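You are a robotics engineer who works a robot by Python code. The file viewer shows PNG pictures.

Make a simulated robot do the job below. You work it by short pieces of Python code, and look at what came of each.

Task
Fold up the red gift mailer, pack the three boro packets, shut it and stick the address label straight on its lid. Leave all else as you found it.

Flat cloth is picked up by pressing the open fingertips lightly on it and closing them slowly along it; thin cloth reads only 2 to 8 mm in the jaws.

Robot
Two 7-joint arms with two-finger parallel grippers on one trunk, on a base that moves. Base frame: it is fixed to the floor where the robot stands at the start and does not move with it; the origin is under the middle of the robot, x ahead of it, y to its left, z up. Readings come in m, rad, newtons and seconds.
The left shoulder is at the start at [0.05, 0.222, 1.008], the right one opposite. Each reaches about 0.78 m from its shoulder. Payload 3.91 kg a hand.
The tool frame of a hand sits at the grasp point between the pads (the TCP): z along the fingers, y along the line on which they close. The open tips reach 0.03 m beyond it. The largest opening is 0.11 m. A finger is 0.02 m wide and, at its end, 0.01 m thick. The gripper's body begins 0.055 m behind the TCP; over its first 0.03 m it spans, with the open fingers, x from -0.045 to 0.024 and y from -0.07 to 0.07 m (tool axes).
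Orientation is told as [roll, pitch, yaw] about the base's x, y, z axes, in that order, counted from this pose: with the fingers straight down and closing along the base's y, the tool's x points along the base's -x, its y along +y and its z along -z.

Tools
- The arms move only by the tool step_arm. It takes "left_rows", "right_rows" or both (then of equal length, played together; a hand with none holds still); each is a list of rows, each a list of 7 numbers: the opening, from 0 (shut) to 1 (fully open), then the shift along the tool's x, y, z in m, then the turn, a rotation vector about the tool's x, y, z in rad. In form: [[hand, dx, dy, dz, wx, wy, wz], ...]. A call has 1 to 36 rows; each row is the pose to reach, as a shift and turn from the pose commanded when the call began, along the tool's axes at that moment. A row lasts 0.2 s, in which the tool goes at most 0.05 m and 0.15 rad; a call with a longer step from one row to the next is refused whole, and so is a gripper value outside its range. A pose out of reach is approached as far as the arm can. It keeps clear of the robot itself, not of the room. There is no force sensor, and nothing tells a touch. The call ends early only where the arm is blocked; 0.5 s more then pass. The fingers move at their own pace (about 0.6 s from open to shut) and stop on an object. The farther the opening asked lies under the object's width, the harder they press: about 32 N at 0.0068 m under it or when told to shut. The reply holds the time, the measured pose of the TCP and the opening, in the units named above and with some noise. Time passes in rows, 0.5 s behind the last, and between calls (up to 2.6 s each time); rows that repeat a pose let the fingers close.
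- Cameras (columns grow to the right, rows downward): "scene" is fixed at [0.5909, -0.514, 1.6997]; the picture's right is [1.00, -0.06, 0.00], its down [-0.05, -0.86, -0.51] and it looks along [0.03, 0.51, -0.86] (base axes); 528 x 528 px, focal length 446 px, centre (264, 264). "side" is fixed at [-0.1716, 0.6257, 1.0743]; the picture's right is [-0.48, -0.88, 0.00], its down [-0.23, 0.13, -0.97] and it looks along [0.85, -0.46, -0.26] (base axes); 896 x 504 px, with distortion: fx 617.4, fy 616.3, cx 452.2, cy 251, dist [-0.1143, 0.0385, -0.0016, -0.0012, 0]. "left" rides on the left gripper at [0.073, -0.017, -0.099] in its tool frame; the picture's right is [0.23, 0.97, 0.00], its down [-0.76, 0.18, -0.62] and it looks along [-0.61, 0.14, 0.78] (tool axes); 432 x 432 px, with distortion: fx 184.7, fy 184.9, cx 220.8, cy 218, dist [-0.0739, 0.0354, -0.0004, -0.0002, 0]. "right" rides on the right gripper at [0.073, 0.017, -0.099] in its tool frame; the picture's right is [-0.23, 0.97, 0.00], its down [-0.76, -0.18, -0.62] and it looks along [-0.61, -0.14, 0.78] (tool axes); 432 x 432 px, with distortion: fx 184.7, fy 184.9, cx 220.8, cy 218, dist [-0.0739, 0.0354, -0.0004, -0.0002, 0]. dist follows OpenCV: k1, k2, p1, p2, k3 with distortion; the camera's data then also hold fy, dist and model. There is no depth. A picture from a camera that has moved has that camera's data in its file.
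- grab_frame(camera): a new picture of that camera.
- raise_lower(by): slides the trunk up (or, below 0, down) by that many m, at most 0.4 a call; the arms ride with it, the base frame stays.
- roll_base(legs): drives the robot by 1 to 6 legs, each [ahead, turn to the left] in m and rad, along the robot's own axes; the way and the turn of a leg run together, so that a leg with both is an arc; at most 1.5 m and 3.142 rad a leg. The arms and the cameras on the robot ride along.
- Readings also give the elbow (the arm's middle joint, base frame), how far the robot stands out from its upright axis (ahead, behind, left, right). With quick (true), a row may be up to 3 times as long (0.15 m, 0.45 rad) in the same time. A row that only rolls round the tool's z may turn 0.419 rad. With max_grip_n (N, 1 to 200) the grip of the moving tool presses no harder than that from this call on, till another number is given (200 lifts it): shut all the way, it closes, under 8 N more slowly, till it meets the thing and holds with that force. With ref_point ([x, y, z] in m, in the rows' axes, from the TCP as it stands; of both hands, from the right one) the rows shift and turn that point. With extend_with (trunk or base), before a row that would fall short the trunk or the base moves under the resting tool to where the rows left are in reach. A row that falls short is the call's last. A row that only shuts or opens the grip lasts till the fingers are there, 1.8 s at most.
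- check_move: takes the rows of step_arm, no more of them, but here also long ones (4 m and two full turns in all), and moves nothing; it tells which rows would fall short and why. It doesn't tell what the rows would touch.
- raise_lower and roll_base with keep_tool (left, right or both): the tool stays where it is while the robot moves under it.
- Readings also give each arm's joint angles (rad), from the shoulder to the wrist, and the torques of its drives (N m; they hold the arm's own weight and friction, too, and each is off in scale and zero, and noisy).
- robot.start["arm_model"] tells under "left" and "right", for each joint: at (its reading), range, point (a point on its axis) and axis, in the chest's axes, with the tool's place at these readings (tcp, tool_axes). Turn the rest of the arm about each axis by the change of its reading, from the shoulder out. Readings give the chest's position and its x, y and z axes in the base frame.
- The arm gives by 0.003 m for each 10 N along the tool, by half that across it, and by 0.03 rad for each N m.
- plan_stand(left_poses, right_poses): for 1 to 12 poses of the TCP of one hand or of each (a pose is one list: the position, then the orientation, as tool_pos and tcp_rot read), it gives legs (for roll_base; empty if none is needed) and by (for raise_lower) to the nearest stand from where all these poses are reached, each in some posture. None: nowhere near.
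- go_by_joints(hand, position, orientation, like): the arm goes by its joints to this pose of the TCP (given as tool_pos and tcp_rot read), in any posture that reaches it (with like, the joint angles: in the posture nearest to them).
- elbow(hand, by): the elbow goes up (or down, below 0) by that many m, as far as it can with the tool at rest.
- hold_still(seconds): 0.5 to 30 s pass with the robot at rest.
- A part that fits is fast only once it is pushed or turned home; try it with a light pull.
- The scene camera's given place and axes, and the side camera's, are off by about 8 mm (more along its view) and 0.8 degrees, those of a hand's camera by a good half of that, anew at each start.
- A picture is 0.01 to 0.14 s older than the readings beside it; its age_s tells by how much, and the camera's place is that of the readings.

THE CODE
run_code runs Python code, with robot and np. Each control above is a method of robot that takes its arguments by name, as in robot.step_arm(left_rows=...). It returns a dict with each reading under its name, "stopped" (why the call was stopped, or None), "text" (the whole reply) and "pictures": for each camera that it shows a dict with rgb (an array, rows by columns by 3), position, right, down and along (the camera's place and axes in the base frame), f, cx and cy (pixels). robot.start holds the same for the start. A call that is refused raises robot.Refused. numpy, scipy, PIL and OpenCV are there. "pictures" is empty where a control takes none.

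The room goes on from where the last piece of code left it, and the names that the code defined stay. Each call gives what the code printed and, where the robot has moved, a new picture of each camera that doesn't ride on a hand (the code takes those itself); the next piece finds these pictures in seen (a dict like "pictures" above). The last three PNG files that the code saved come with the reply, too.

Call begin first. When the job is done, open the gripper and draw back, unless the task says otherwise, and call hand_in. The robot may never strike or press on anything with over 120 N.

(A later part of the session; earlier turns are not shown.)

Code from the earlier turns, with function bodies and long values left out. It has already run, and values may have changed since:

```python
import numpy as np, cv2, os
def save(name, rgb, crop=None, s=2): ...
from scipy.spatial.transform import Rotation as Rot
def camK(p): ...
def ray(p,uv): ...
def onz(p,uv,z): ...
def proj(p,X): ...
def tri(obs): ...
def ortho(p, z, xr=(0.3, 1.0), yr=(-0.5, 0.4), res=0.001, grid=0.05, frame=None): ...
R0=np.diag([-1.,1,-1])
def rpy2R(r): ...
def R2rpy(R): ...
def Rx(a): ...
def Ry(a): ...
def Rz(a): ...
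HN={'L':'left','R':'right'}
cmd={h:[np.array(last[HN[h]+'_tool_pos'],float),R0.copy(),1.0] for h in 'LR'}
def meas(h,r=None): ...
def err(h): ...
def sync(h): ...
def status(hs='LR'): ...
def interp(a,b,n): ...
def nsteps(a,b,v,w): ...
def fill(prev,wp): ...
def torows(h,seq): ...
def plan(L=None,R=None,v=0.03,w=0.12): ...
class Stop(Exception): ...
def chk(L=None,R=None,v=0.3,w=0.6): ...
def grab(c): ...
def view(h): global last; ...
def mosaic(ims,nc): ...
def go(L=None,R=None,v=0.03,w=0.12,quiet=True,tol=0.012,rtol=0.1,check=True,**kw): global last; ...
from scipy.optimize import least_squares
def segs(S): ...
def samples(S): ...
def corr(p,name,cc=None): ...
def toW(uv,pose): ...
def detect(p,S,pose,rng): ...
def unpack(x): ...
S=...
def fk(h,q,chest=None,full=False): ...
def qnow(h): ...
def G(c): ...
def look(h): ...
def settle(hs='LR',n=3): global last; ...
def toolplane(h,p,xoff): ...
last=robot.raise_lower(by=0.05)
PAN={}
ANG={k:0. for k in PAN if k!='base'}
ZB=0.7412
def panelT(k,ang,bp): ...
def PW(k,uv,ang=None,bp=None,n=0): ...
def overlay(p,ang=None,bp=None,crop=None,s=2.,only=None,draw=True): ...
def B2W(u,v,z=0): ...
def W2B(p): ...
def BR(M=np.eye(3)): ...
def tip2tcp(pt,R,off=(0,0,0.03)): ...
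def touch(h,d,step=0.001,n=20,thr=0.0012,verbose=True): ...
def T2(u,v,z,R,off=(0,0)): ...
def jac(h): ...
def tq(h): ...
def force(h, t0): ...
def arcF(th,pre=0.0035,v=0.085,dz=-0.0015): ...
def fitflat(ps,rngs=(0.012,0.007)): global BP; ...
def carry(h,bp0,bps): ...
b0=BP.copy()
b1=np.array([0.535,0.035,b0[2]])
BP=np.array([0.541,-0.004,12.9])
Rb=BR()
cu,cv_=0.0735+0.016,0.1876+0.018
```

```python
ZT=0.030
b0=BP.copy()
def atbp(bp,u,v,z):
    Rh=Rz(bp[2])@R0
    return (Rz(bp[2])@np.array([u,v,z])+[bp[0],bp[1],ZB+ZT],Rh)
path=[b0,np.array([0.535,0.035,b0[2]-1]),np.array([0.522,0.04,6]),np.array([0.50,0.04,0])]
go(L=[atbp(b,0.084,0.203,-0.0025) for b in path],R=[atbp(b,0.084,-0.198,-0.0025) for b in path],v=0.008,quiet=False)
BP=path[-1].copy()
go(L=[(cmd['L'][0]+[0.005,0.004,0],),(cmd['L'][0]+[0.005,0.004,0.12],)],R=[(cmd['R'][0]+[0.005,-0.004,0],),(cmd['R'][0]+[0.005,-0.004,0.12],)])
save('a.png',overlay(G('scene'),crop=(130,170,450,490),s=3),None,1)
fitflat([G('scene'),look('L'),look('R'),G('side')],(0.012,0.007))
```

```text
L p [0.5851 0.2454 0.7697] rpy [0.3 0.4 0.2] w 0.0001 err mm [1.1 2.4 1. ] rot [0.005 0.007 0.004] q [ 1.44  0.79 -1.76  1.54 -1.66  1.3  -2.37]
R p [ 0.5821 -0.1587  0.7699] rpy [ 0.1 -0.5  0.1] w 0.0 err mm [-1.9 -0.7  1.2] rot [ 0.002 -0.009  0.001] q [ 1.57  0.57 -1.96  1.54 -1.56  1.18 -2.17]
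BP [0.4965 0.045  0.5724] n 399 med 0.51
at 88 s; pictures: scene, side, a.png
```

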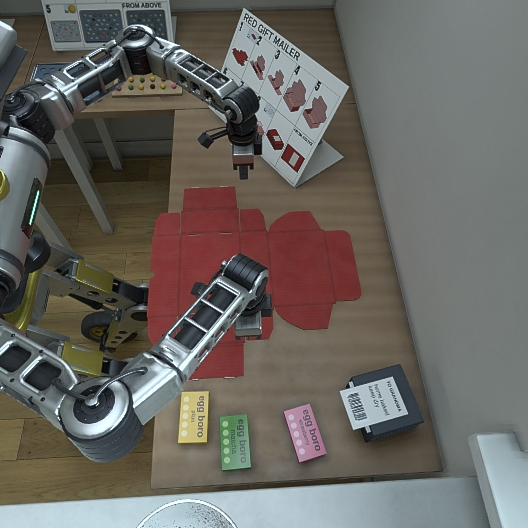

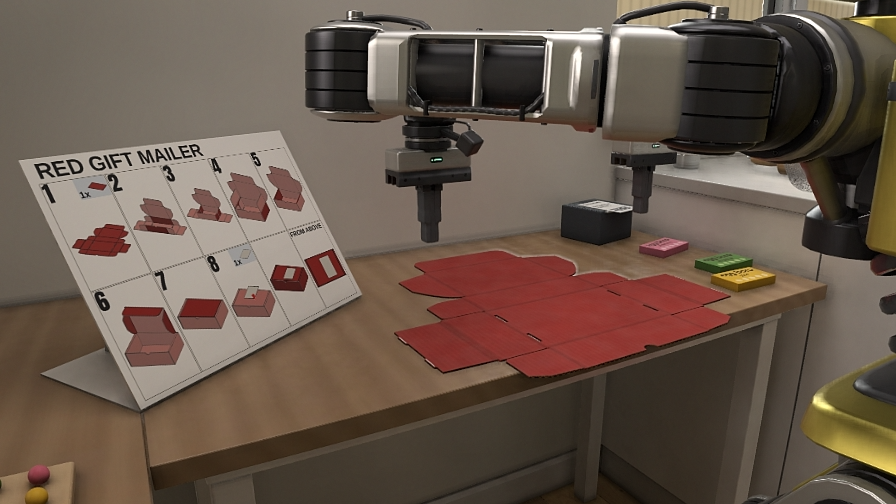

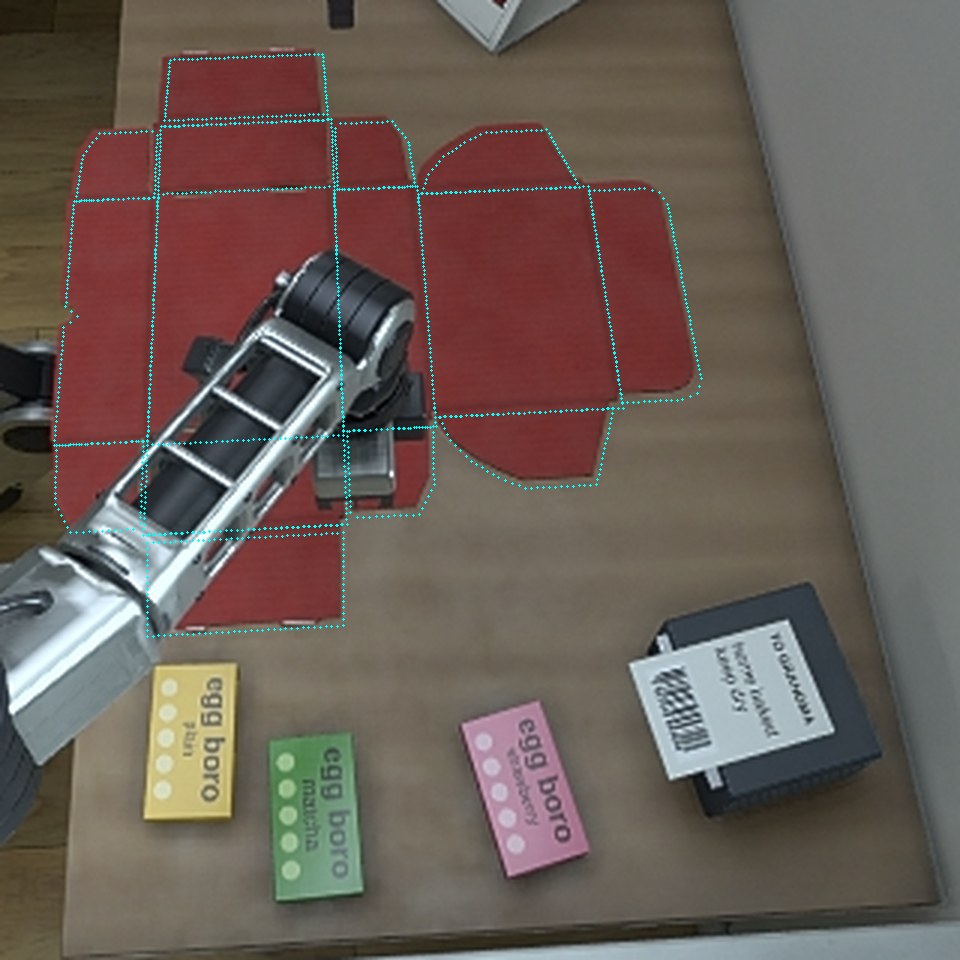

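```python
Rb=BR()
go(R=[(T2(0.035,-0.06,0.06,Rb),Rb,0.6),(T2(0.035,-0.06,0.006,Rb),)],L=[([0.45,0.22,0.89],Rb)])
go(R=[(T2(0.035,-0.06,-0.003,Rb),)],v=0.005,quiet=False)
def tilt(az,t,yaw=0):
    # fingers lean by t degrees from straight down toward the box-frame azimuth az; yaw about the vertical first
    ax=np.array([np.sin(np.radians(az)),-np.cos(np.radians(az)),0])
    return Rz(BP[2])@Rot.from_rotvec(ax*np.radians(t)).as_matrix()@Rz(yaw)@R0
for az,t,yaw in ((0,45,0),(-30,50,-30),(-45,55,-45),(-30,45,0)):
    Rl=tilt(az,t,yaw); print(az,t,yaw,Rl[:,2])
    chk(L=[(T2(-0.18,0.09,0.06,Rl),Rl),(T2(-0.18,0.09,-0.035,Rl),),(T2(-0.135,0.09,-0.035,Rl),),(T2(-0.125,0.09,0.03,Rl),),(T2(-0.03,0.09,0.05,Rl),)],v=0.05,w=0.2)
```

```text
R p [ 0.5312 -0.0142  0.7727] rpy [ 0.  -0.2  0.5] w 0.0662 err mm [-0.9  0.5  4.5] rot [ 0.    -0.004 -0.002] q [ 1.56  0.23 -1.93  1.55 -1.58  1.21 -1.82]
0 45 0 [ 0.7071  0.0071 -0.7071]
left hand would fall short: row 2, 3, 4, 5, 6, 7, 8, 9, 10, 11 (row 2: joint 4 at its end (1 is at the shoulder); short by 0.045 m and 0.192 rad; another posture of the arm reaches the last pose; with extend_with the robot looks for a place from which the rows are in reach)
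-30 50 -30 [ 0.6672 -0.3764 -0.6428]
left hand would fall short: row 2, 3, 4, 5, 6, 7, 8, 9, 10, 11, 12, 13 (row 2: joint 4 at its end (1 is at the shoulder); short by 0.014 m and 0.07 rad; another posture of the arm reaches the last pose; with extend_with the robot looks for a place from which the rows are in reach)
-45 55 -45 [ 0.585  -0.5734 -0.5736]
left hand would fall short: row 2, 3, 4, 5, 6, 7, 8, 9, 10, 11, 12, 13, 14 (row 2: joint 4 at its end (1 is at the shoulder); short by 0.006 m and 0.035 rad; another posture of the arm reaches the last pose; with extend_with the robot looks for a place from which the rows are in reach)
-30 45 0 [ 0.6159 -0.3474 -0.7071]
left hand would fall short: row 2, 3, 4, 5, 6, 7, 8, 9, 10, 11 (row 2: joint 4 at its end (1 is at the shoulder); short by 0.04 m and 0.175 rad; another posture of the arm reaches the last pose; with extend_with the robot looks for a place from which the rows are in reach)
at 91 s; pictures: scene, side
```

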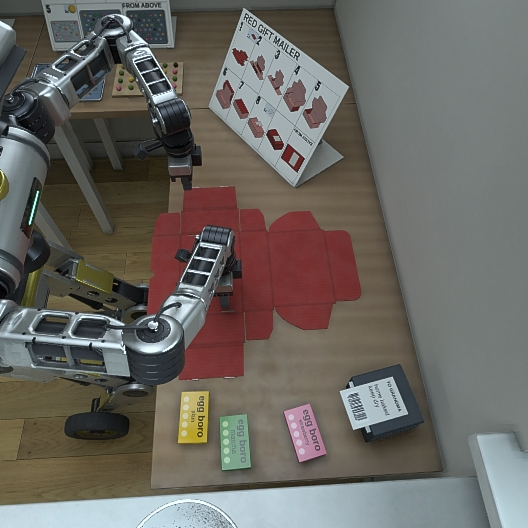

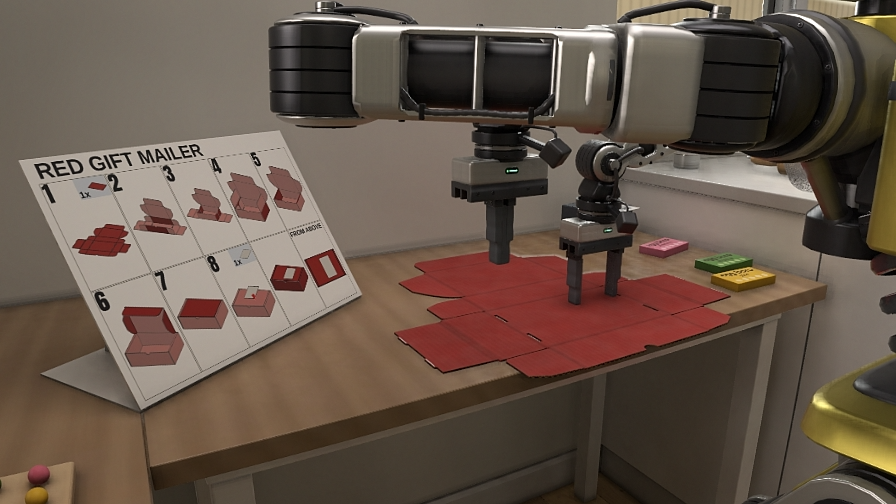

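```python
def trim(hs='LR',k=0.4):
    for h in hs:
        e,w=err(h); cmd[h][0]=cmd[h][0]+k*e; cmd[h][1]=Rot.from_rotvec(k*w).as_matrix()@cmd[h][1]
def trunk(by):
    global last
    z0=last['chest position'][2]; last=robot.raise_lower(by=by)
    for h in 'LR': cmd[h][0]=cmd[h][0]+[0,0,by]
    status(); print('chest',last['chest position'],last['stopped'])
go(R=[(T2(0.035,-0.06,0.02,Rb),)])
trunk(0.10); trim()
go(R=[(T2(0.035,-0.06,0.006,Rb),)],L=[([0.42,0.20,0.89],)],quiet=False); trim()
go(R=[(T2(0.035,-0.06,-0.003,Rb),)],v=0.005,quiet=False)
for az,t,yaw in ((0,45,0),(-30,50,-30),(-45,55,-45),(-30,45,0)):
    Rl=tilt(az,t,yaw); print(az,t,yaw,Rl[:,2])
    chk(L=[(T2(-0.18,0.09,0.06,Rl),Rl),(T2(-0.18,0.09,-0.035,Rl),),(T2(-0.135,0.09,-0.035,Rl),),(T2(-0.125,0.09,0.03,Rl),),(T2(-0.03,0.09,0.05,Rl),)],v=0.05,w=0.2)
```

```text
L p [0.4516 0.2184 0.9862] rpy [-0.2 -0.   0.3] w 0.0001 err mm [ 1.6 -1.6 -3.8] rot [-0.003 -0.    -0.005] q [ 1.63  1.06 -1.66  2.21 -1.57  1.52 -1.99]
R p [ 0.5325 -0.0138  0.8908] rpy [ 0.  -0.2  0.5] w 0.0662 err mm [ 0.4  0.9 -0.4] rot [ 0.    -0.003 -0.002] q [ 1.58  0.23 -1.92  1.57 -1.56  1.22 -1.82]
chest [0.1027, 0.0002, 1.1845] None
L p [0.42   0.1986 0.8902] rpy [-0.2 -0.1  0.4] w 0.0001 err mm [ 0.  -1.4  0.2] rot [-0.002 -0.001 -0.001] q [ 1.39  1.   -1.79  2.25 -1.88  1.35 -1.84]
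R p [ 0.5309 -0.0143  0.7786] rpy [ 0.  -0.2  0.6] w 0.0662 err mm [-1.2  0.4  1.4] rot [ 0.    -0.002  0.001] q [ 1.35  0.15 -2.02  1.35 -1.7   1.06 -1.86]
R p [ 0.5305 -0.0144  0.7735] rpy [ 0.  -0.2  0.5] w 0.0662 err mm [-1.6  0.3  5.3] rot [ 0.    -0.001 -0.002] q [ 1.34  0.14 -2.02  1.34 -1.7   1.05 -1.87]
0 45 0 [ 0.7071  0.0071 -0.7071]
left hand would fall short: row 2, 3, 4, 5, 6, 7, 8, 9, 10, 11 (row 2: joint 4 at its end (1 is at the shoulder); short by 0.017 m and 0.087 rad; another posture of the arm reaches the last pose; with extend_with the robot looks for a place from which the rows are in reach)
-30 50 -30 [ 0.6672 -0.3764 -0.6428]
left hand would fall short: row 3, 4, 5, 6, 7, 8, 9, 10, 11, 12, 13 (row 3: joint 4 at its end (1 is at the shoulder); short by 0.021 m and 0.14 rad; another posture of the arm reaches the last pose; with extend_with the robot looks for a place from which the rows are in reach)
-45 55 -45 [ 0.585  -0.5734 -0.5736]
left hand would fall short: row 3, 4, 5, 6, 7, 8, 9, 10, 11, 12 (row 3: joint 4 at its end (1 is at the shoulder); short by 0.008 m and 0.07 rad; another posture of the arm reaches the last pose; with extend_with the robot looks for a place from which the rows are in reach)
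-30 45 0 [ 0.6159 -0.3474 -0.7071]
left hand would fall short: row 2, 3, 4, 5, 6, 7, 8, 9, 10, 11 (row 2: joint 4 at its end (1 is at the shoulder); short by 0.014 m and 0.07 rad; another posture of the arm reaches the last pose; with extend_with the robot looks for a place from which the rows are in reach)
at 95 s; pictures: scene, side
```

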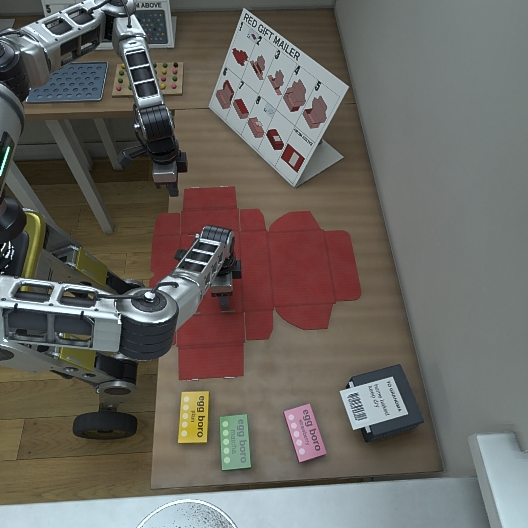

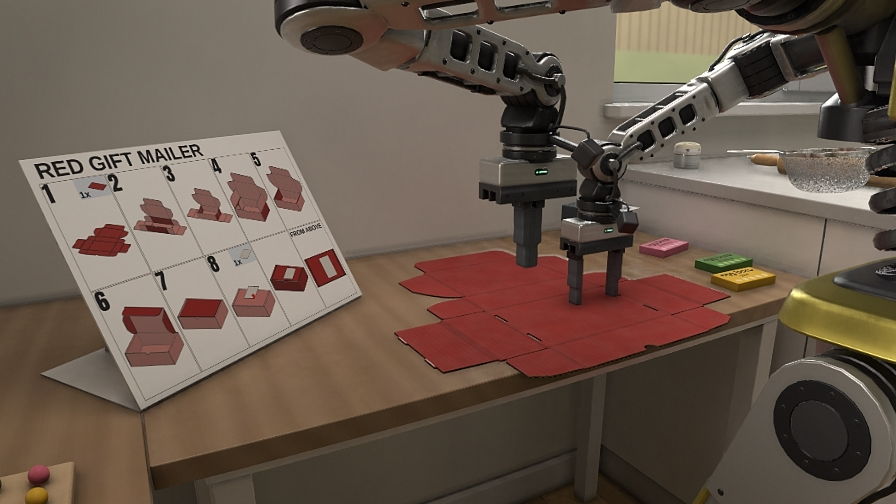

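```python
for q4 in (0.035,0.3,0.6,2.3,2.51):
    q=qnow('L').copy(); q[3]=q4; _,_,pts,_=fk('L',q,full=True); print(q4,np.linalg.norm(pts[5]-pts[1]))
go(R=[(T2(0.035,-0.06,0.03,Rb),)])
def roll(d,turn=0.):
    global last
    last=robot.roll_base(legs=[[d,turn]]); print(last['stopped'],last['robot x, y, heading']); settle(n=2); status()
roll(-0.07)
go(R=[(T2(0.035,-0.06,0.02,Rb),Rb)],L=[([0.36,0.20,0.87],Rb)],quiet=False); trim(k=0.5)
go(R=[(T2(0.035,-0.06,0.006,Rb),)],quiet=False); trim('R')
go(R=[(T2(0.035,-0.06,-0.003,Rb),)],v=0.005,quiet=False)
for az,t,yaw in ((0,45,0),(-30,50,-30),(-45,55,-45),(-30,45,0)):
    Rl=tilt(az,t,yaw); print(az,t,yaw,Rl[:,2])
    chk(L=[(T2(-0.18,0.09,0.04,Rl),Rl),(T2(-0.18,0.09,-0.035,Rl),),(T2(-0.135,0.09,-0.035,Rl),),(T2(-0.125,0.09,0.03,Rl),),(T2(-0.03,0.09,0.05,Rl),)],v=0.05,w=0.2)
```

```text
0.035 0.586194335604339
0.3 0.5849787625301343
0.6 0.5712385633834499
2.3 0.2757930937903751
2.51 0.22001577277147677
None [0.0294, -0.0009, 0.001]
L p [0.3496 0.1986 0.8892] rpy [-0.2 -0.   0.3] w 0.0001 err mm [-0.  0.  0.] rot [-0.    -0.    -0.001] q [ 1.39  1.   -1.79  2.25 -1.88  1.35 -1.84]
R p [ 0.4591 -0.0141  0.8016] rpy [ 0.  -0.2  0.5] w 0.0662 err mm [-0.  0.  0.] rot [-0.  0.  0.] q [ 1.4   0.18 -2.    1.42 -1.68  1.1  -1.84]
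L p [0.3576 0.2002 0.8695] rpy [-0.2 -0.   0.3] w 0.0001 err mm [-2.4  0.2 -0.5] rot [-0.003 -0.    -0.005] q [ 1.35  0.98 -1.8   2.19 -1.92  1.31 -1.87]
R p [ 0.5319 -0.0169  0.7912] rpy [-0.1  0.1  0.4] w 0.0662 err mm [-0.2 -2.2  0. ] rot [-0.001  0.002 -0.003] q [ 1.33  0.06 -1.94  0.99 -1.57  1.13 -2.18]
R p [ 0.5323 -0.0164  0.7775] rpy [-0.1  0.1  0.3] w 0.0662 err mm [ 0.2 -1.7  0.3] rot [-0.001  0.001 -0.002] q [ 1.3   0.04 -1.94  0.94 -1.58  1.11 -2.19]
R p [ 0.5309 -0.014   0.7731] rpy [ 0.  -0.1  0.4] w 0.0662 err mm [-1.2  0.7  4.9] rot [ 0.001 -0.002 -0.   ] q [ 1.28  0.02 -1.94  0.91 -1.58  1.1  -2.2 ]
0 45 0 [ 0.7071  0.0071 -0.7071]
left hand would fall short: row 3, 4, 5, 6, 7, 8, 9, 10, 11 (row 3: joint 3, 5 at its end (1 is at the shoulder); short by 0.006 m and 0.052 rad; another posture of the arm reaches the last pose; with extend_with the robot looks for a place from which the rows are in reach)
-30 50 -30 [ 0.6672 -0.3764 -0.6428]
left hand would fall short: row 4, 5, 6, 7, 8, 9, 10, 11, 12, 13 (row 4: joint 5 at its end (1 is at the shoulder); short by 0.013 m and 0.122 rad; another posture of the arm reaches the last pose; with extend_with the robot looks for a place from which the rows are in reach)
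-45 55 -45 [ 0.585  -0.5734 -0.5736]
left hand would fall short: row 8, 9 (row 8: joint 5, 7 at its end (1 is at the shoulder); short by 0.02 m and 0.017 rad; another posture of the arm reaches the last pose; with extend_with the robot looks for a place from which the rows are in reach)
-30 45 0 [ 0.6159 -0.3474 -0.7071]
left hand would fall short: row 3, 4, 5, 6, 7, 8, 9 (row 3: joint 5 at its end (1 is at the shoulder); short by 0.013 m and 0.087 rad; another posture of the arm reaches the last pose; with extend_with the robot looks for a place from which the rows are in reach)
at 100 s; pictures: scene, side
```

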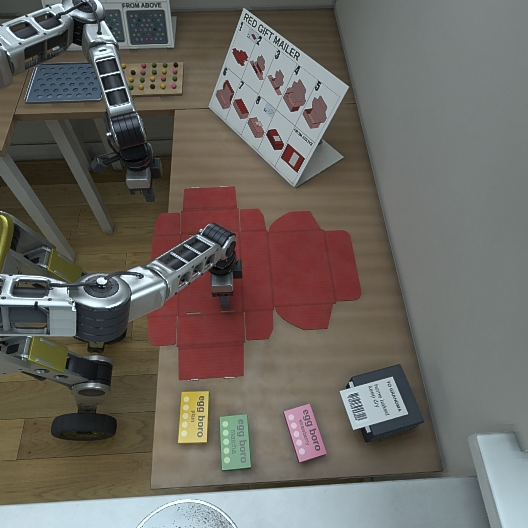

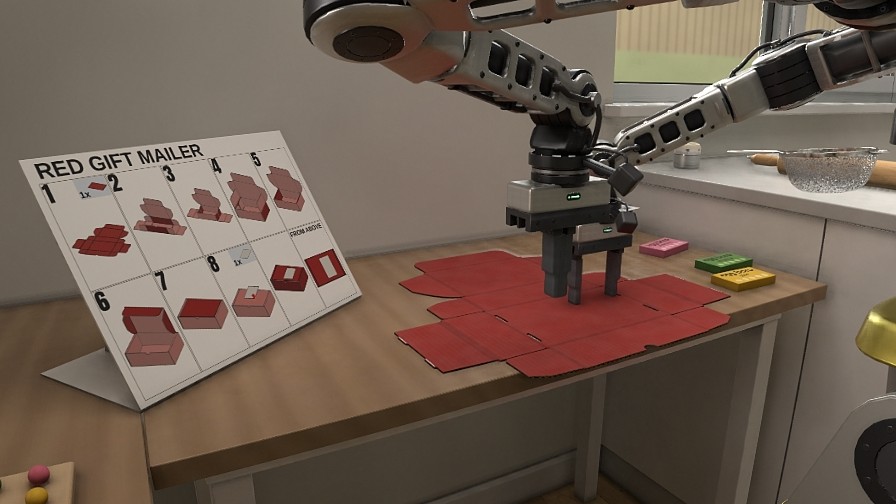

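```python
def ok(L=None,R=None,v=0.05,w=0.2):
    seq=plan(L,R,v,w)
    try: r=robot.check_move(**{HN[h]+'_rows':torows(h,seq[h]) for h in seq})
    except robot.Refused as ex: return False,str(ex)[:100]
    t=r['text']; return ('every row is in reach' in t and 'short' not in t),t[:170]
for az,t,yaw in ((0,35,0),(-20,40,-20),(-30,42,-30),(-45,50,-20),(-45,50,0),(-45,50,45),(-55,55,-10),(-55,55,35),(-60,60,30)):
    Rl=tilt(az,t,yaw); d=Rl[:,2]
    print(az,t,yaw,np.degrees(np.arctan2(d[0],-d[2])).round(),ok(L=[(T2(-0.18,0.09,0.04,Rl),Rl),(T2(-0.18,0.09,-0.035,Rl),),(T2(-0.135,0.09,-0.035,Rl),),(T2(-0.125,0.09,0.03,Rl),),(T2(-0.03,0.09,0.05,Rl),)]))
print(last['left_elbow'])
```

```text
0 35 0 35.0 (False, 'left hand would fall short: row 4, 5, 6, 7, 8 (row 4: joint 3, 5 at its end (1 is at the shoulder); short by 0.007 m and 0.035 rad; another posture of the arm reaches the')
-20 40 -20 38.0 (False, 'left hand would fall short: row 3, 4, 5, 6, 7, 8, 9, 10, 11 (row 3: joint 5 at its end (1 is at the shoulder); short by 0.011 m and 0.07 rad; another posture of the arm r')
-30 42 -30 38.0 (False, 'left hand would fall short: row 4, 5, 6, 7, 8, 9, 10, 11 (row 4: joint 5 at its end (1 is at the shoulder); short by 0.016 m and 0.14 rad; another posture of the arm reac')
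-45 50 -20 40.0 (True, 'every row is in reach')
-45 50 0 40.0 (True, 'every row is in reach')
-45 50 45 40.0 (True, 'every row is in reach')
-55 55 -10 40.0 (True, 'every row is in reach')
-55 55 35 40.0 (True, 'every row is in reach')
-60 60 30 41.0 (True, 'every row is in reach')
[0.2582, 0.4585, 1.1399]
at 100 s; pictures: scene, side
```

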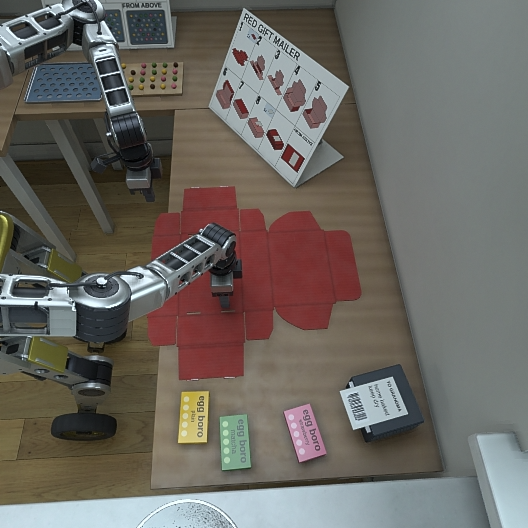

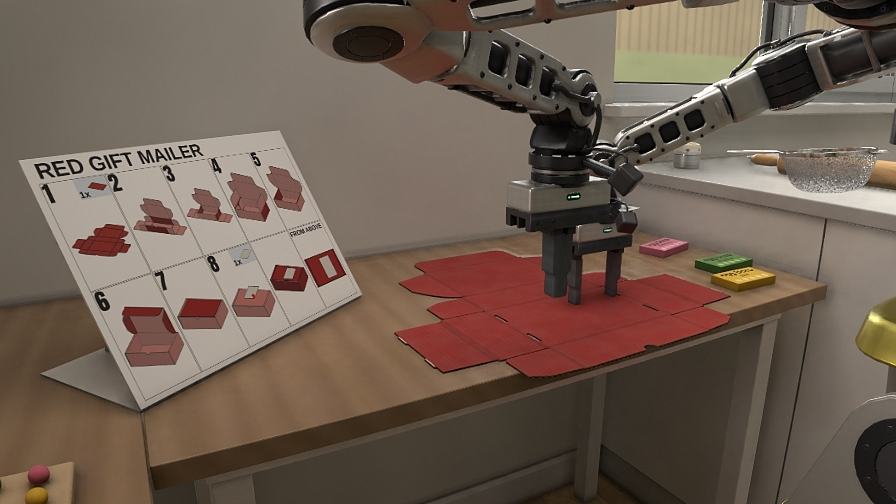

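```python
def boxpts(x,y,z,d=0.004):
    g=[np.linspace(a,b,max(2,int(abs(b-a)/d)+1)) for a,b in (x,y,z)]
    X,Y,Z=np.meshgrid(*g,indexing='ij'); m=np.ones(X.shape,bool); m[1:-1,1:-1,1:-1]=False
    return np.c_[X[m],Y[m],Z[m]]
_gc={}
def gparts(h,g):
    key=(h,round(g,3))
    if key in _gc: return _gc[key]
    w=g*0.11/2; o={}
    for s,n in ((1,'f+'),(-1,'f-')):
        o[n]=np.r_[boxpts((-.01,.01),(s*w,s*(w+.01)),(0.002,0.03),0.002),boxpts((-.011,.011),(s*w,s*(w+.014)),(-0.055,0.002),0.002)]
    o['body']=np.r_[boxpts((-.045,.024),(-.07,.07),(-0.085,-0.055)),boxpts((-.045,.026),(-.062,.062),(-0.11,-0.085))]
    o['wrist']=boxpts((-.04,.04),(-.04,.04),(-0.235,-0.11),0.01)
    cy=-0.017 if h=='L' else 0.017
    o['cam']=boxpts((0.055,0.105),(cy-0.025,cy+0.025),(-0.135,-0.085),0.005)
    _gc[key]=o; return o
from matplotlib.path import Path as MPath
def pdist(k,Wp,ang,bp):
    T=panelT(k,ang,bp); q=(Wp-T[:3,3])@T[:3,:3]; poly=np.array(PAN[k][3])
    ins=MPath(poly).contains_points(q[:,:2]); d2=np.full(len(q),1e9)
    for i in range(len(poly)):
        A=poly[i-1];Bv=poly[i]-A; t=np.clip((q[:,:2]-A)@Bv/(Bv@Bv),0,1)
        d2=np.minimum(d2,((q[:,:2]-A-t[:,None]*Bv)**2).sum(1))
    d2[ins]=0
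    return np.sqrt(d2+q[:,2]**2).min()-0.00125
def clear(h,p,Rh,g,ang=None,bp=None,thr=0.008,pans=None):
    ang=ang or ANG; bp=BP if bp is None else bp; o=[]
    for n,pts in gparts(h,g).items():
        Wp=pts@Rh.T+p
        dx=0.381-Wp[:,0]; dz=Wp[:,2]-0.740
        dt=np.where((dx>0)&(dz>0),np.hypot(dx,dz),np.maximum(dx,dz)).min()
        if dt<thr: o.append('%s/table %.1f'%(n,dt*1000))
        for k in (pans or PAN):
            d=pdist(k,Wp,ang,bp)
            if d<thr: o.append('%s/%s %.1f'%(n,k,d*1000))
    return o
def forced(h,p,Rh,g,k,ang,pans,lo=0,hi=178):
    # largest angle of panel k at which it still touches the hand
    Wp=np.concatenate(list(gparts(h,g).values()))@Rh.T+p
    c=PW(k,[PAN[k][1]],ang)[0]; Wp=Wp[np.linalg.norm(Wp-c,axis=1)<0.3]
    for t in np.arange(hi,lo,-2.):
        A=dict(ang);A[k]=t
        if min(pdist(kk,Wp,A,BP) for kk in pans)<0.0003: return t
    return None
Rl=tilt(-45,50,-30)
pathF=[(-0.20,0.04),(-0.20,-0.035),(-0.138,-0.035),(-0.138,-0.02),(-0.135,0.0),(-0.128,0.018),(-0.115,0.035),(-0.10,0.045),(-0.088,0.048),(-0.07,0.05),(-0.05,0.048),(-0.035,0.04)]
for u,z in pathF:
    p=T2(u,0.05,z,Rl); f=forced('L',p,Rl,0,'F',ANG,['F','eFl'])
    print(u,z,f,clear('L',p,Rl,0,dict(ANG,F=f or 0)))
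print(ok(L=[(T2(u,0.05,z,Rl),Rl) for u,z in pathF]))
```

```text
Traceback (most recent call last):
  File "code26", line 18, in <module>
    from matplotlib.path import Path as MPath
ModuleNotFoundError: No module named 'matplotlib'
at 100 s; pictures: none, as the robot has not moved
```

```python
def pdist(k,Wp,ang,bp):
    T=panelT(k,ang,bp); q=(Wp-T[:3,3])@T[:3,:3]; poly=np.array(PAN[k][3])
    m=np.abs(q[:,2])<np.abs(q[:,2]).min()+0.04; q=q[m]
    ins=np.zeros(len(q),bool); d2=np.full(len(q),1e9)
    for i in range(len(poly)):
        A=poly[i-1];Bq=poly[i];Bv=Bq-A; t=np.clip((q[:,:2]-A)@Bv/(Bv@Bv),0,1)
        d2=np.minimum(d2,((q[:,:2]-A-t[:,None]*Bv)**2).sum(1))
        if abs(Bv[1])>1e-9: ins^=((A[1]>q[:,1])!=(Bq[1]>q[:,1]))&(q[:,0]<A[0]+Bv[0]*(q[:,1]-A[1])/Bv[1])
    d2[ins]=0
    return np.sqrt(d2+q[:,2]**2).min()-0.00125
def clear(h,p,Rh,g,ang=None,bp=None,thr=0.008,pans=None):
    ang=ang or ANG; bp=BP if bp is None else bp; o=[]
    for n,pts in gparts(h,g).items():
        Wp=pts@Rh.T+p
        dx=0.381-Wp[:,0]; dz=Wp[:,2]-0.740
        dt=np.where((dx>0)&(dz>0),np.hypot(dx,dz),np.maximum(dx,dz)).min()
        if dt<thr: o.append('%s/table %.1f'%(n,dt*1000))
        for k in (pans or PAN):
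            d=pdist(k,Wp,ang,bp)
            if d<thr: o.append('%s/%s %.1f'%(n,k,d*1000))
    return o
def forced(h,p,Rh,g,k,ang,pans,lo=0,hi=178):
    Wp=np.concatenate(list(gparts(h,g).values()))@Rh.T+p
    for t in np.arange(hi,lo,-2.):
        A=dict(ang);A[k]=t
        if min(pdist(kk,Wp,A,BP) for kk in pans)<0.0003: return t
    return None
Rl=tilt(-45,50,-30)
pathF=[(-0.20,0.04),(-0.20,-0.035),(-0.138,-0.035),(-0.138,-0.02),(-0.135,0.0),(-0.128,0.018),(-0.115,0.035),(-0.10,0.045),(-0.088,0.048),(-0.07,0.05),(-0.05,0.048),(-0.035,0.04)]
for u,z in pathF:
    p=T2(u,0.05,z,Rl); f=forced('L',p,Rl,0,'F',ANG,['F','eFl'])
    print(u,z,f,clear('L',p,Rl,0,dict(ANG,F=f or 0)))
print(ok(L=[(T2(u,0.05,z,Rl),Rl) for u,z in pathF]))
```

```text
-0.2 0.04 None []
-0.2 -0.035 None []
-0.138 -0.035 46.0 ['body/eFl -0.5']
-0.138 -0.02 54.0 ['body/eFl -0.8']
-0.135 0.0 26.0 ['f+/F -0.7', 'f-/F 3.5']
-0.128 0.018 40.0 ['f+/F -0.7', 'f-/F 3.5']
-0.115 0.035 58.0 ['f+/F -0.2', 'f-/F 3.5']
-0.1 0.045 78.0 ['f+/F -0.5', 'f-/F 4.6']
-0.088 0.048 92.0 ['f+/F 0.1', 'f-/F 5.8']
-0.07 0.05 110.0 ['f+/F 0.3', 'f-/F 6.3']
-0.05 0.048 126.0 ['f+/F -1.0', 'f-/F 4.7']
-0.035 0.04 144.0 ['f+/F -0.6', 'f-/F 4.3']
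(False, "left hand would fall short: row 8, 9, 10 (row 8: the arm would meet the robot's body; short by 0.009 m and 0.0 rad; another posture of the arm reaches the last pose; with")
at 100 s; pictures: scene, side
```

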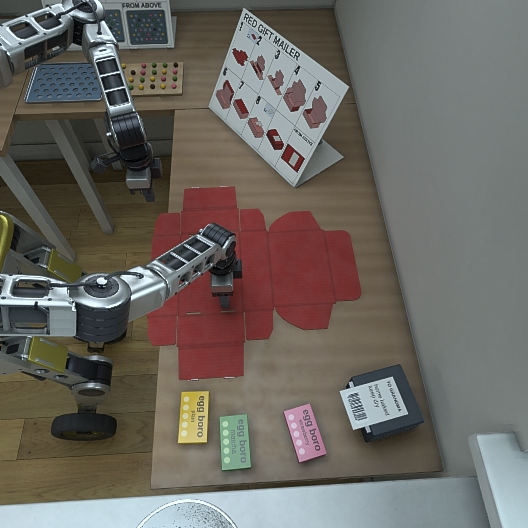

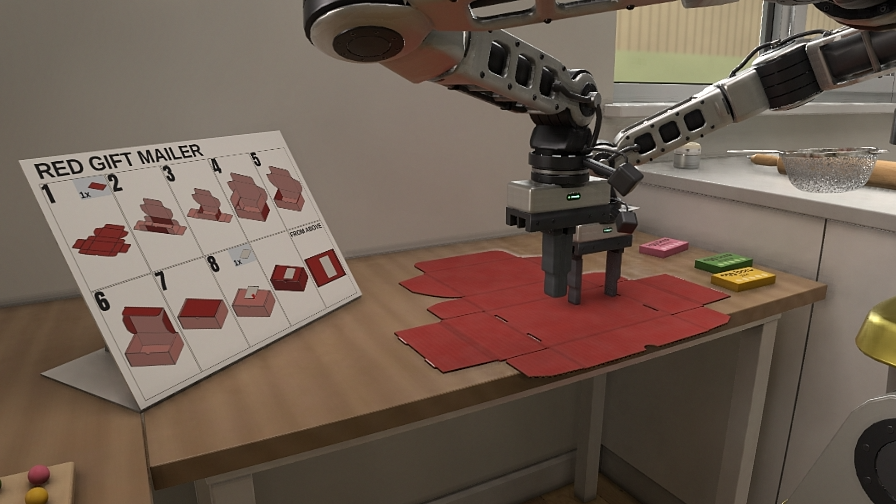

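```python
Rl=tilt(-45,50,-20); vv=0.075
pathF=[(-0.18,0.04),(-0.175,0.0),(-0.16,-0.02),(-0.145,-0.032),(-0.135,-0.032),(-0.135,-0.02),(-0.134,0.0),(-0.128,0.018),(-0.115,0.035),(-0.10,0.045),(-0.088,0.048)]
for i,(u,z) in enumerate(pathF):
    p=T2(u,vv,z,Rl); f=forced('L',p,Rl,0,'F',ANG,['F']) if i>3 else None
    print(u,z,f,clear('L',p,Rl,0,dict(ANG,F=f or 0)))
print(ok(L=[(T2(u,vv,z,Rl),Rl) for u,z in pathF]))
```

```text
-0.18 0.04 None []
-0.175 0.0 None []
-0.16 -0.02 None []
-0.145 -0.032 None ['f+/F 3.4', 'f-/F 5.3']
-0.135 -0.032 4.0 ['f+/F -0.9', 'f+/eFl 1.1', 'f-/F 1.1', 'body/eFl 4.3']
-0.135 -0.02 12.0 ['f+/F -0.8', 'f+/eFl 2.2', 'f-/F 0.8', 'body/eFl 7.5']
-0.134 0.0 24.0 ['f+/F -1.2', 'f+/eFl 5.7', 'f-/F 0.1']
-0.128 0.018 38.0 ['f+/F -1.2', 'f-/F 0.6']
-0.115 0.035 56.0 ['f+/F -0.7', 'f-/F 1.2']
-0.1 0.045 78.0 ['f+/F 0.1', 'f-/F 3.8']
-0.088 0.048 92.0 ['f+/F 0.3', 'f-/F 4.9']
(True, 'every row is in reach')
at 100 s; pictures: scene, side
```

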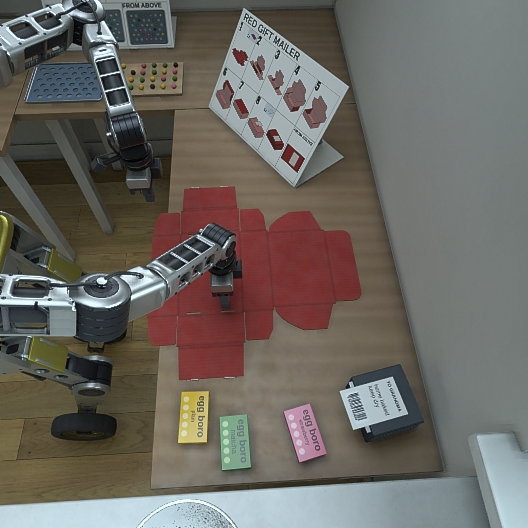

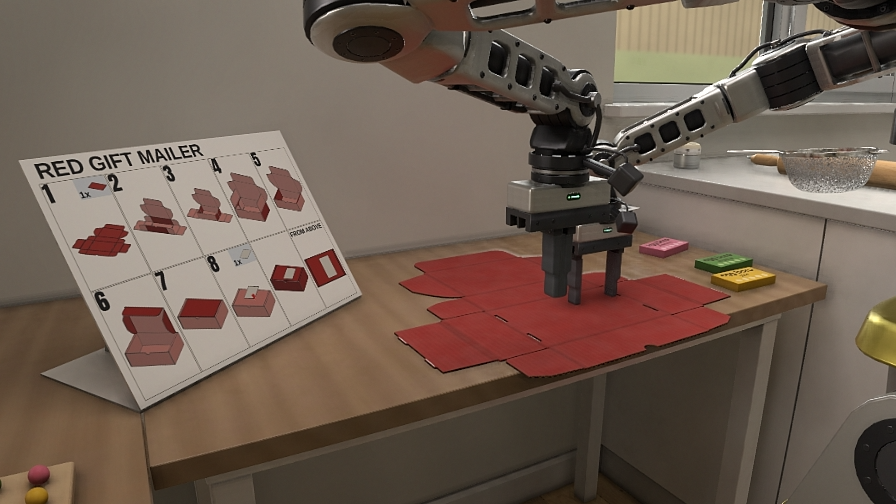

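```python
def two(p1,p2,c1=None,c2=None,s=2.4,name='a.png',**kw):
    save(name,mosaic([overlay(p1,crop=c1,s=s,**kw),overlay(p2,crop=c2,s=s,**kw)],2),None,1)
go(L=[(T2(u,vv,z,Rl),Rl) for u,z in pathF[:4]],v=0.025,quiet=False)
r0=tq('R'); t0=tq('L')
go(L=[(T2(u,vv,z,Rl),Rl) for u,z in pathF[4:9]],v=0.008,quiet=False)
print('R',force('R',r0).round(1))
ANG['F']=56; pA=G('side'); imA=overlay(pA,crop=(380,170,780,400),s=2.2)
go(L=[(T2(u,vv,z,Rl),Rl) for u,z in pathF[7:4:-1]],v=0.01)
last=robot.hold_still(seconds=1.5)
ANG['F']=30; pB=G('side'); imB=overlay(pB,crop=(380,170,780,400),s=2.2)
save('a.png',mosaic([imA,imB],2),None,1)
```

```text
L p [0.3348 0.1341 0.7309] rpy [-26.6 -43.9  -8.4] w 0.0001 err mm [ 0.5 -0.5  2.4] rot [0.002 0.001 0.004] q [-0.28  0.76 -0.66  1.94 -2.77  0.37 -2.69]
L p [0.3633 0.1357 0.7949] rpy [-26.6 -43.8  -8.2] w 0.0001 err mm [-1.   0.8 -0.6] rot [0.002 0.003 0.007] q [-0.18  0.83 -0.62  2.12 -2.69  0.56 -2.63]
R [-2.3 -2.2 -4.8]
at 111 s; pictures: scene, side, a.png
```

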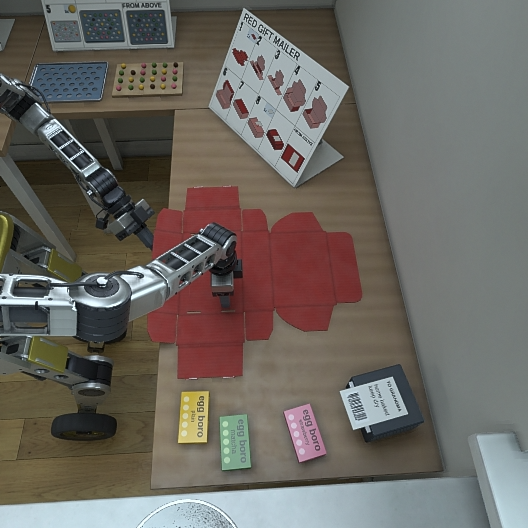

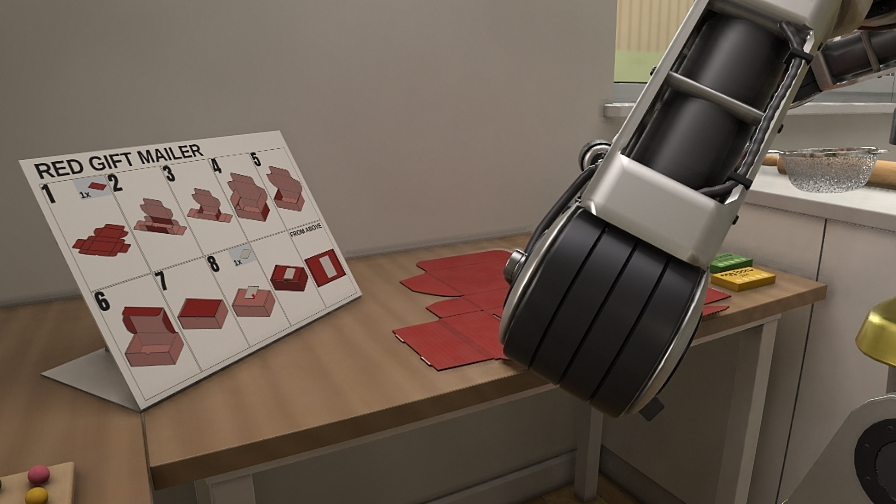

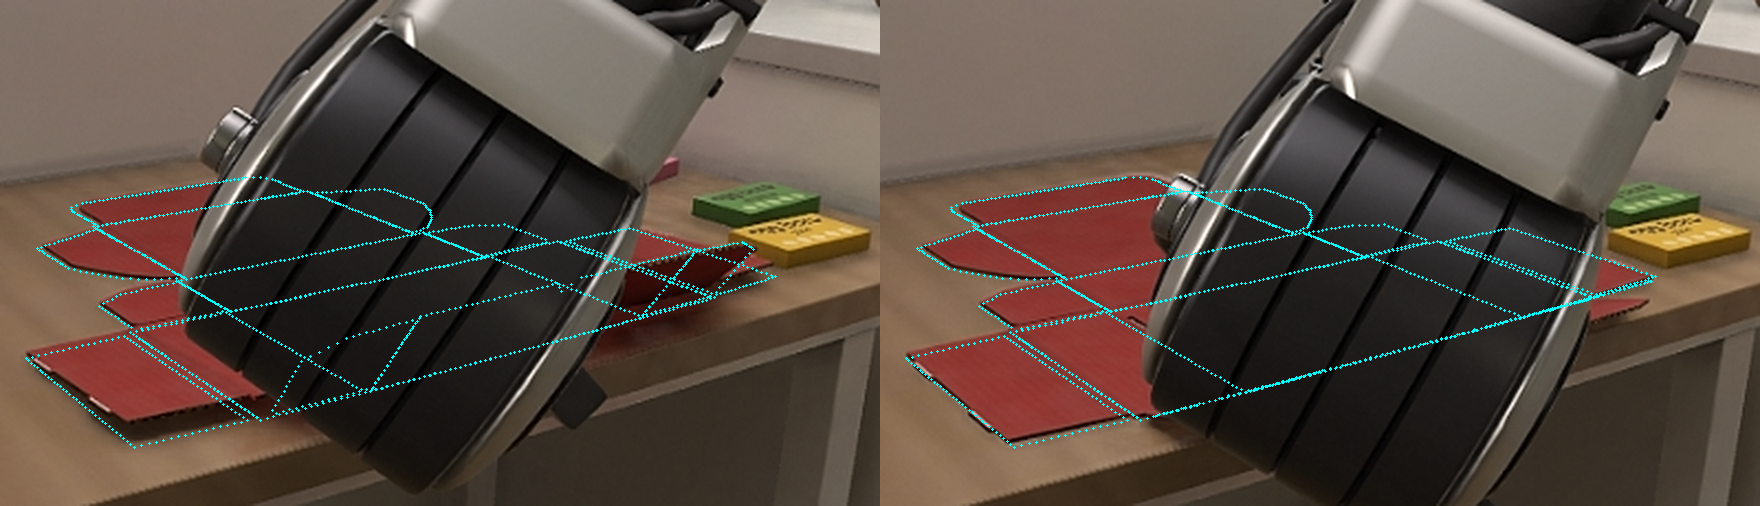

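```python
go(L=[(T2(-0.16,vv,-0.025,Rl),),(T2(-0.18,vv,0.0,Rl),),(T2(-0.19,vv,0.04,Rl),)],v=0.02)
print(last['left_elbow'])
pl=look('L'); pr=look('R'); ps=G('scene')
ANG['F']=0
fitflat([ps,pr,G('side')])
ANG['F']=15
two(pl,pr,(30,0,400,290),(30,0,400,290))
```

```text
[-0.0092, 0.4334, 0.9939]
BP [ 0.4986  0.0464 -0.5933] n 215 med 0.42
at 113 s; pictures: scene, side, a.png
```

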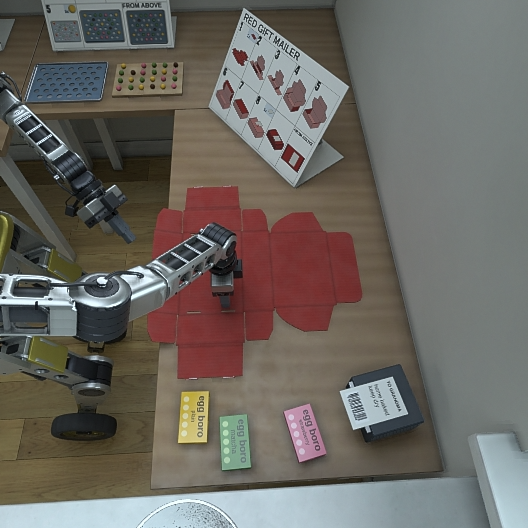

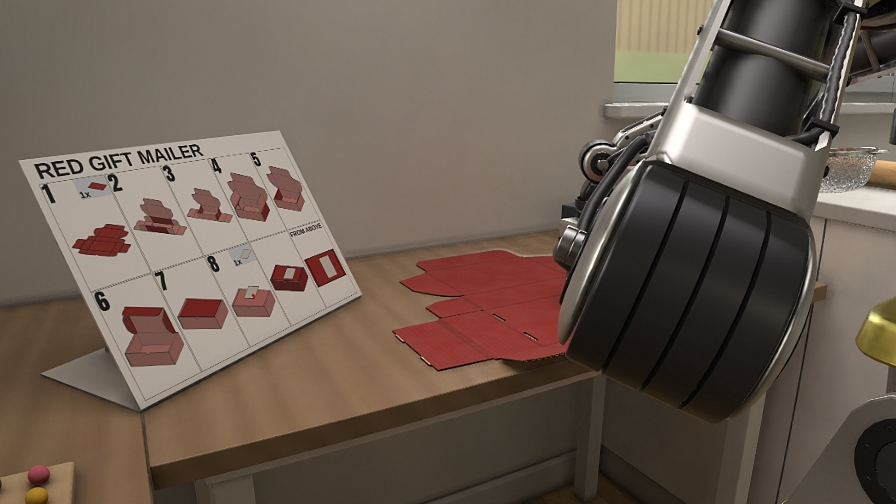

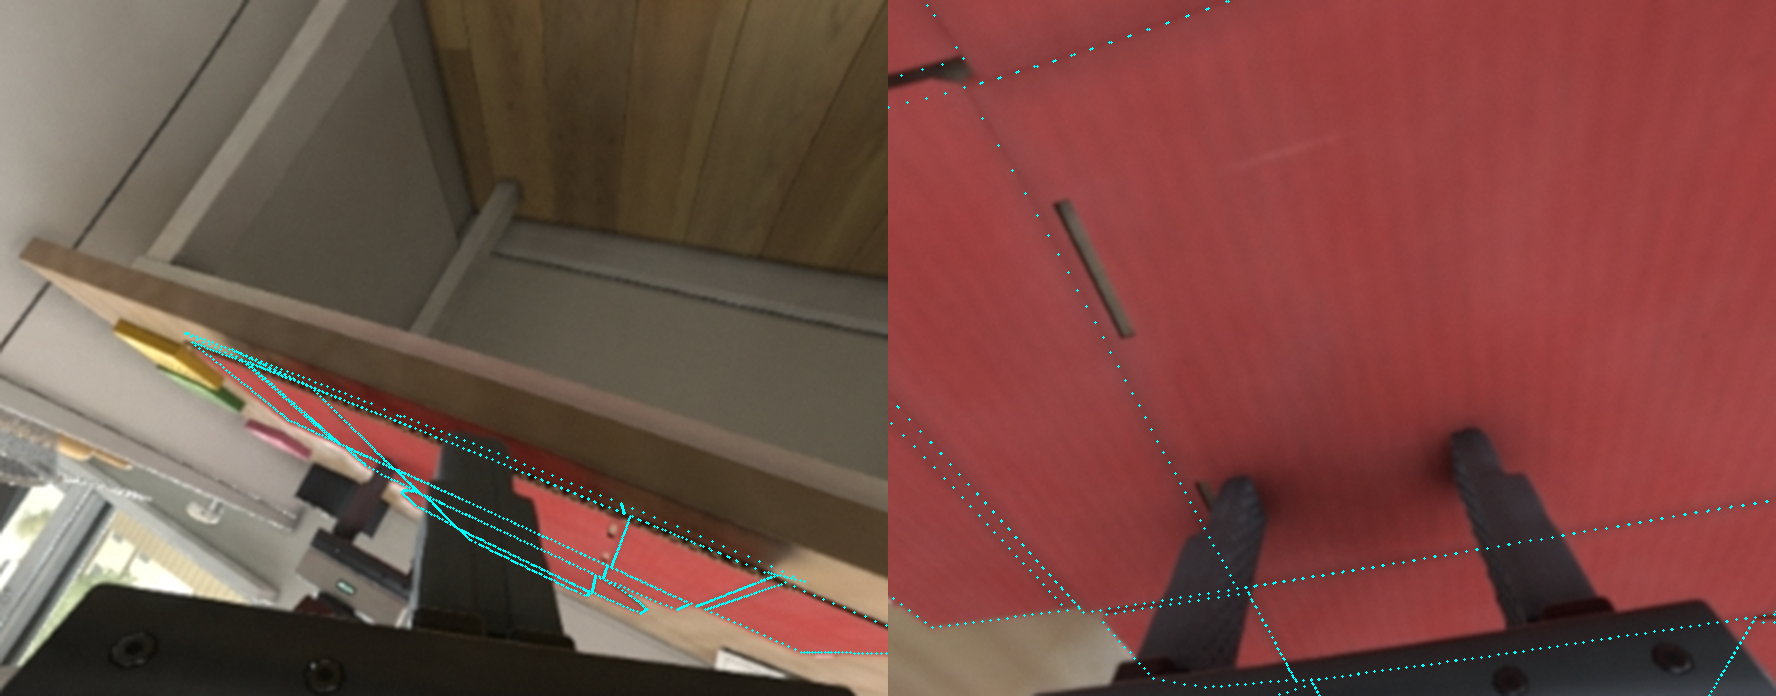

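```python
def edgemap(p):
    if '_g' not in p:
        f=p['rgb'].astype(np.float32); f=np.log(cv2.GaussianBlur(f,(0,0),0.8)+12)
        gx=cv2.Sobel(f,cv2.CV_32F,1,0)/8; gy=cv2.Sobel(f,cv2.CV_32F,0,1)/8
        r=p['rgb'].astype(np.float32); red=((r[...,0]-r[...,1])/(r.sum(2)+1)>0.2).astype(np.uint8)
        m=cv2.dilate(red,np.ones((5,5),np.uint8))[...,None]
        p['_g']=(gx*m,gy*m)
    return p['_g']
def escore(ps,ang,bp,pans):
    sc_=0
    A=[];D=[]
    for k in pans:
        W=PW(k,PAN[k][3],ang,bp)
        for i in range(len(W)):
            n=max(1,int(np.linalg.norm(W[i]-W[i-1])/0.005)); t=(np.arange(n)+.5)/n
            A.append(W[i-1]+t[:,None]*(W[i]-W[i-1])); D.append(np.tile((W[i]-W[i-1])/np.linalg.norm(W[i]-W[i-1])*0.001,(n,1)))
    A=np.concatenate(A);D=np.concatenate(D)
    for p in ps:
        K,d,R,c=camK(p); C=(A-c)@R.T; m=(C[:,2]>0.02)&(np.abs(C[:,:2]).max(1)<1.35*C[:,2])
        if not m.any(): continue
        uv=proj(p,A[m]); t=proj(p,A[m]+D[m])-uv; t/=np.linalg.norm(t,axis=1)[:,None]+1e-9
        gx,gy=edgemap(p); mx=uv[:,0].astype(np.float32)[None]; my=uv[:,1].astype(np.float32)[None]
        GX=cv2.remap(gx,mx,my,cv2.INTER_LINEAR)[0]; GY=cv2.remap(gy,mx,my,cv2.INTER_LINEAR)[0]
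        gn=np.linalg.norm(-t[:,1:2]*GX+t[:,0:1]*GY,axis=1); gt=np.linalg.norm(t[:,0:1]*GX+t[:,1:2]*GY,axis=1)
        sc_+=np.sqrt(np.clip(gn-gt,0,0.2)).sum()
    return sc_
def kids(k): return [k]+[x for c in PAN if PAN[c][0]==k for x in kids(c)]
def fitang(ps,k,lo,hi,pans=None,step=1.5,setit=True):
    ts=np.arange(lo,hi+.01,step); s=np.array([escore(ps,dict(ANG,**{k:t}),BP,pans or kids(k)) for t in ts])
    pk=[i for i in range(len(s)) if s[i]>=s[max(0,i-2):i+3].max()]; pk.sort(key=lambda i:-s[i])
    print(k,[(float(ts[i]),round(float(s[i]),1)) for i in pk[:3]],'mean',s.mean().round(1))
    if setit: ANG[k]=float(ts[pk[0]])
def fitbp(ps,pans=None,r=0.008,ra=3):
    global BP
    pans=pans or list(PAN); bp=BP.copy()
    for it in range(3):
        for j,rr in ((0,r),(1,r),(2,ra)):
            ds=np.linspace(-rr,rr,17)/(1+it); s=[escore(ps,ANG,bp+np.eye(3)[j]*d,pans) for d in ds]; bp[j]+=ds[int(np.argmax(s))]
    BP=bp; print('BP',BP)
fitang([pl,ps],'F',0,60)
go(L=[(T2(u,vv,z,Rl),Rl) for u,z in [(-0.18,0.0),(-0.15,-0.015),(-0.134,-0.008)]],v=0.02)
go(L=[(T2(u,vv,z,Rl),Rl) for u,z in pathF[6:]],v=0.01)
p1=[G('scene'),look('L'),look('R')]; fitang(p1,'F',60,110); im1=overlay(p1[0],crop=(120,170,300,390),s=3.5)
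go(L=[(T2(-0.15,vv,0.03,Rl),),(T2(-0.18,vv,0.06,Rl),)],v=0.015)
p2=[G('scene'),look('L'),look('R')]; fitang(p2,'F',20,110); im2=overlay(p2[0],crop=(120,170,300,390),s=3.5)
save('a.png',mosaic([im1,im2,overlay(p2[1],crop=(60,0,400,290),s=2)],3),None,1)
```

```text
F [(19.5, 85.5), (9.0, 58.8)] mean 50.8
F [(105.0, 68.9), (81.0, 64.2), (63.0, 26.9)] mean 48.3
F [(42.5, 97.8), (23.0, 94.1), (29.0, 80.6)] mean 58.8
at 119 s; pictures: scene, side
```

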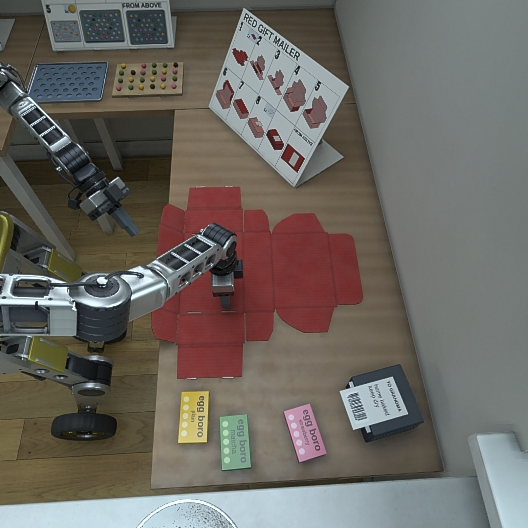

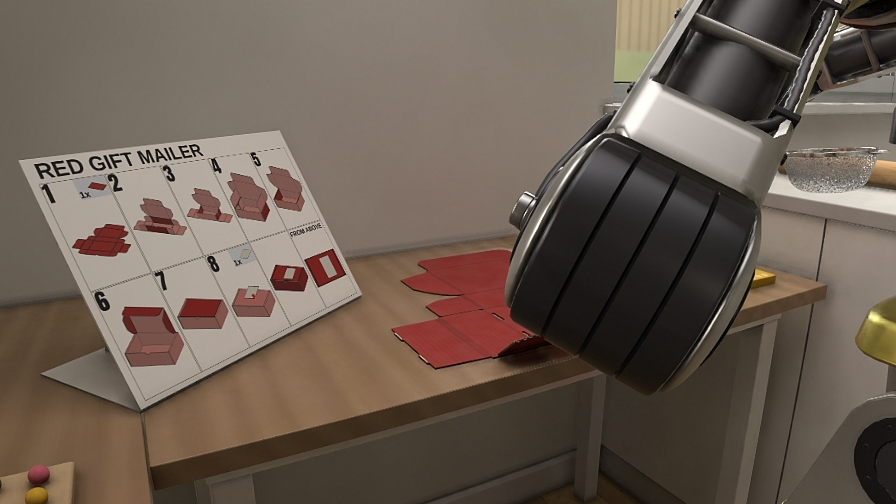

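```python
fitbp(p2,[k for k in PAN if k not in kids('F')])
fitang(p1,'F',60,110); im1=overlay(p1[0],crop=(120,170,300,390),s=3.2)
fitang(p2,'F',20,110); im2=overlay(p2[0],crop=(120,170,300,390),s=3.2)
save('b.png',np.concatenate([im1,im2],1),None,1)
save('c.png',overlay(p2[1],crop=(30,0,400,290),s=2.2),None,1)
```

```text
BP [ 0.5034  0.0491 -1.4683]
F [(100.5, 98.7), (76.5, 87.1), (93.0, 79.4)] mean 74.7
F [(21.5, 108.3), (39.5, 104.1), (27.5, 91.5)] mean 58.6
at 119 s; pictures: b.png, c.png
```

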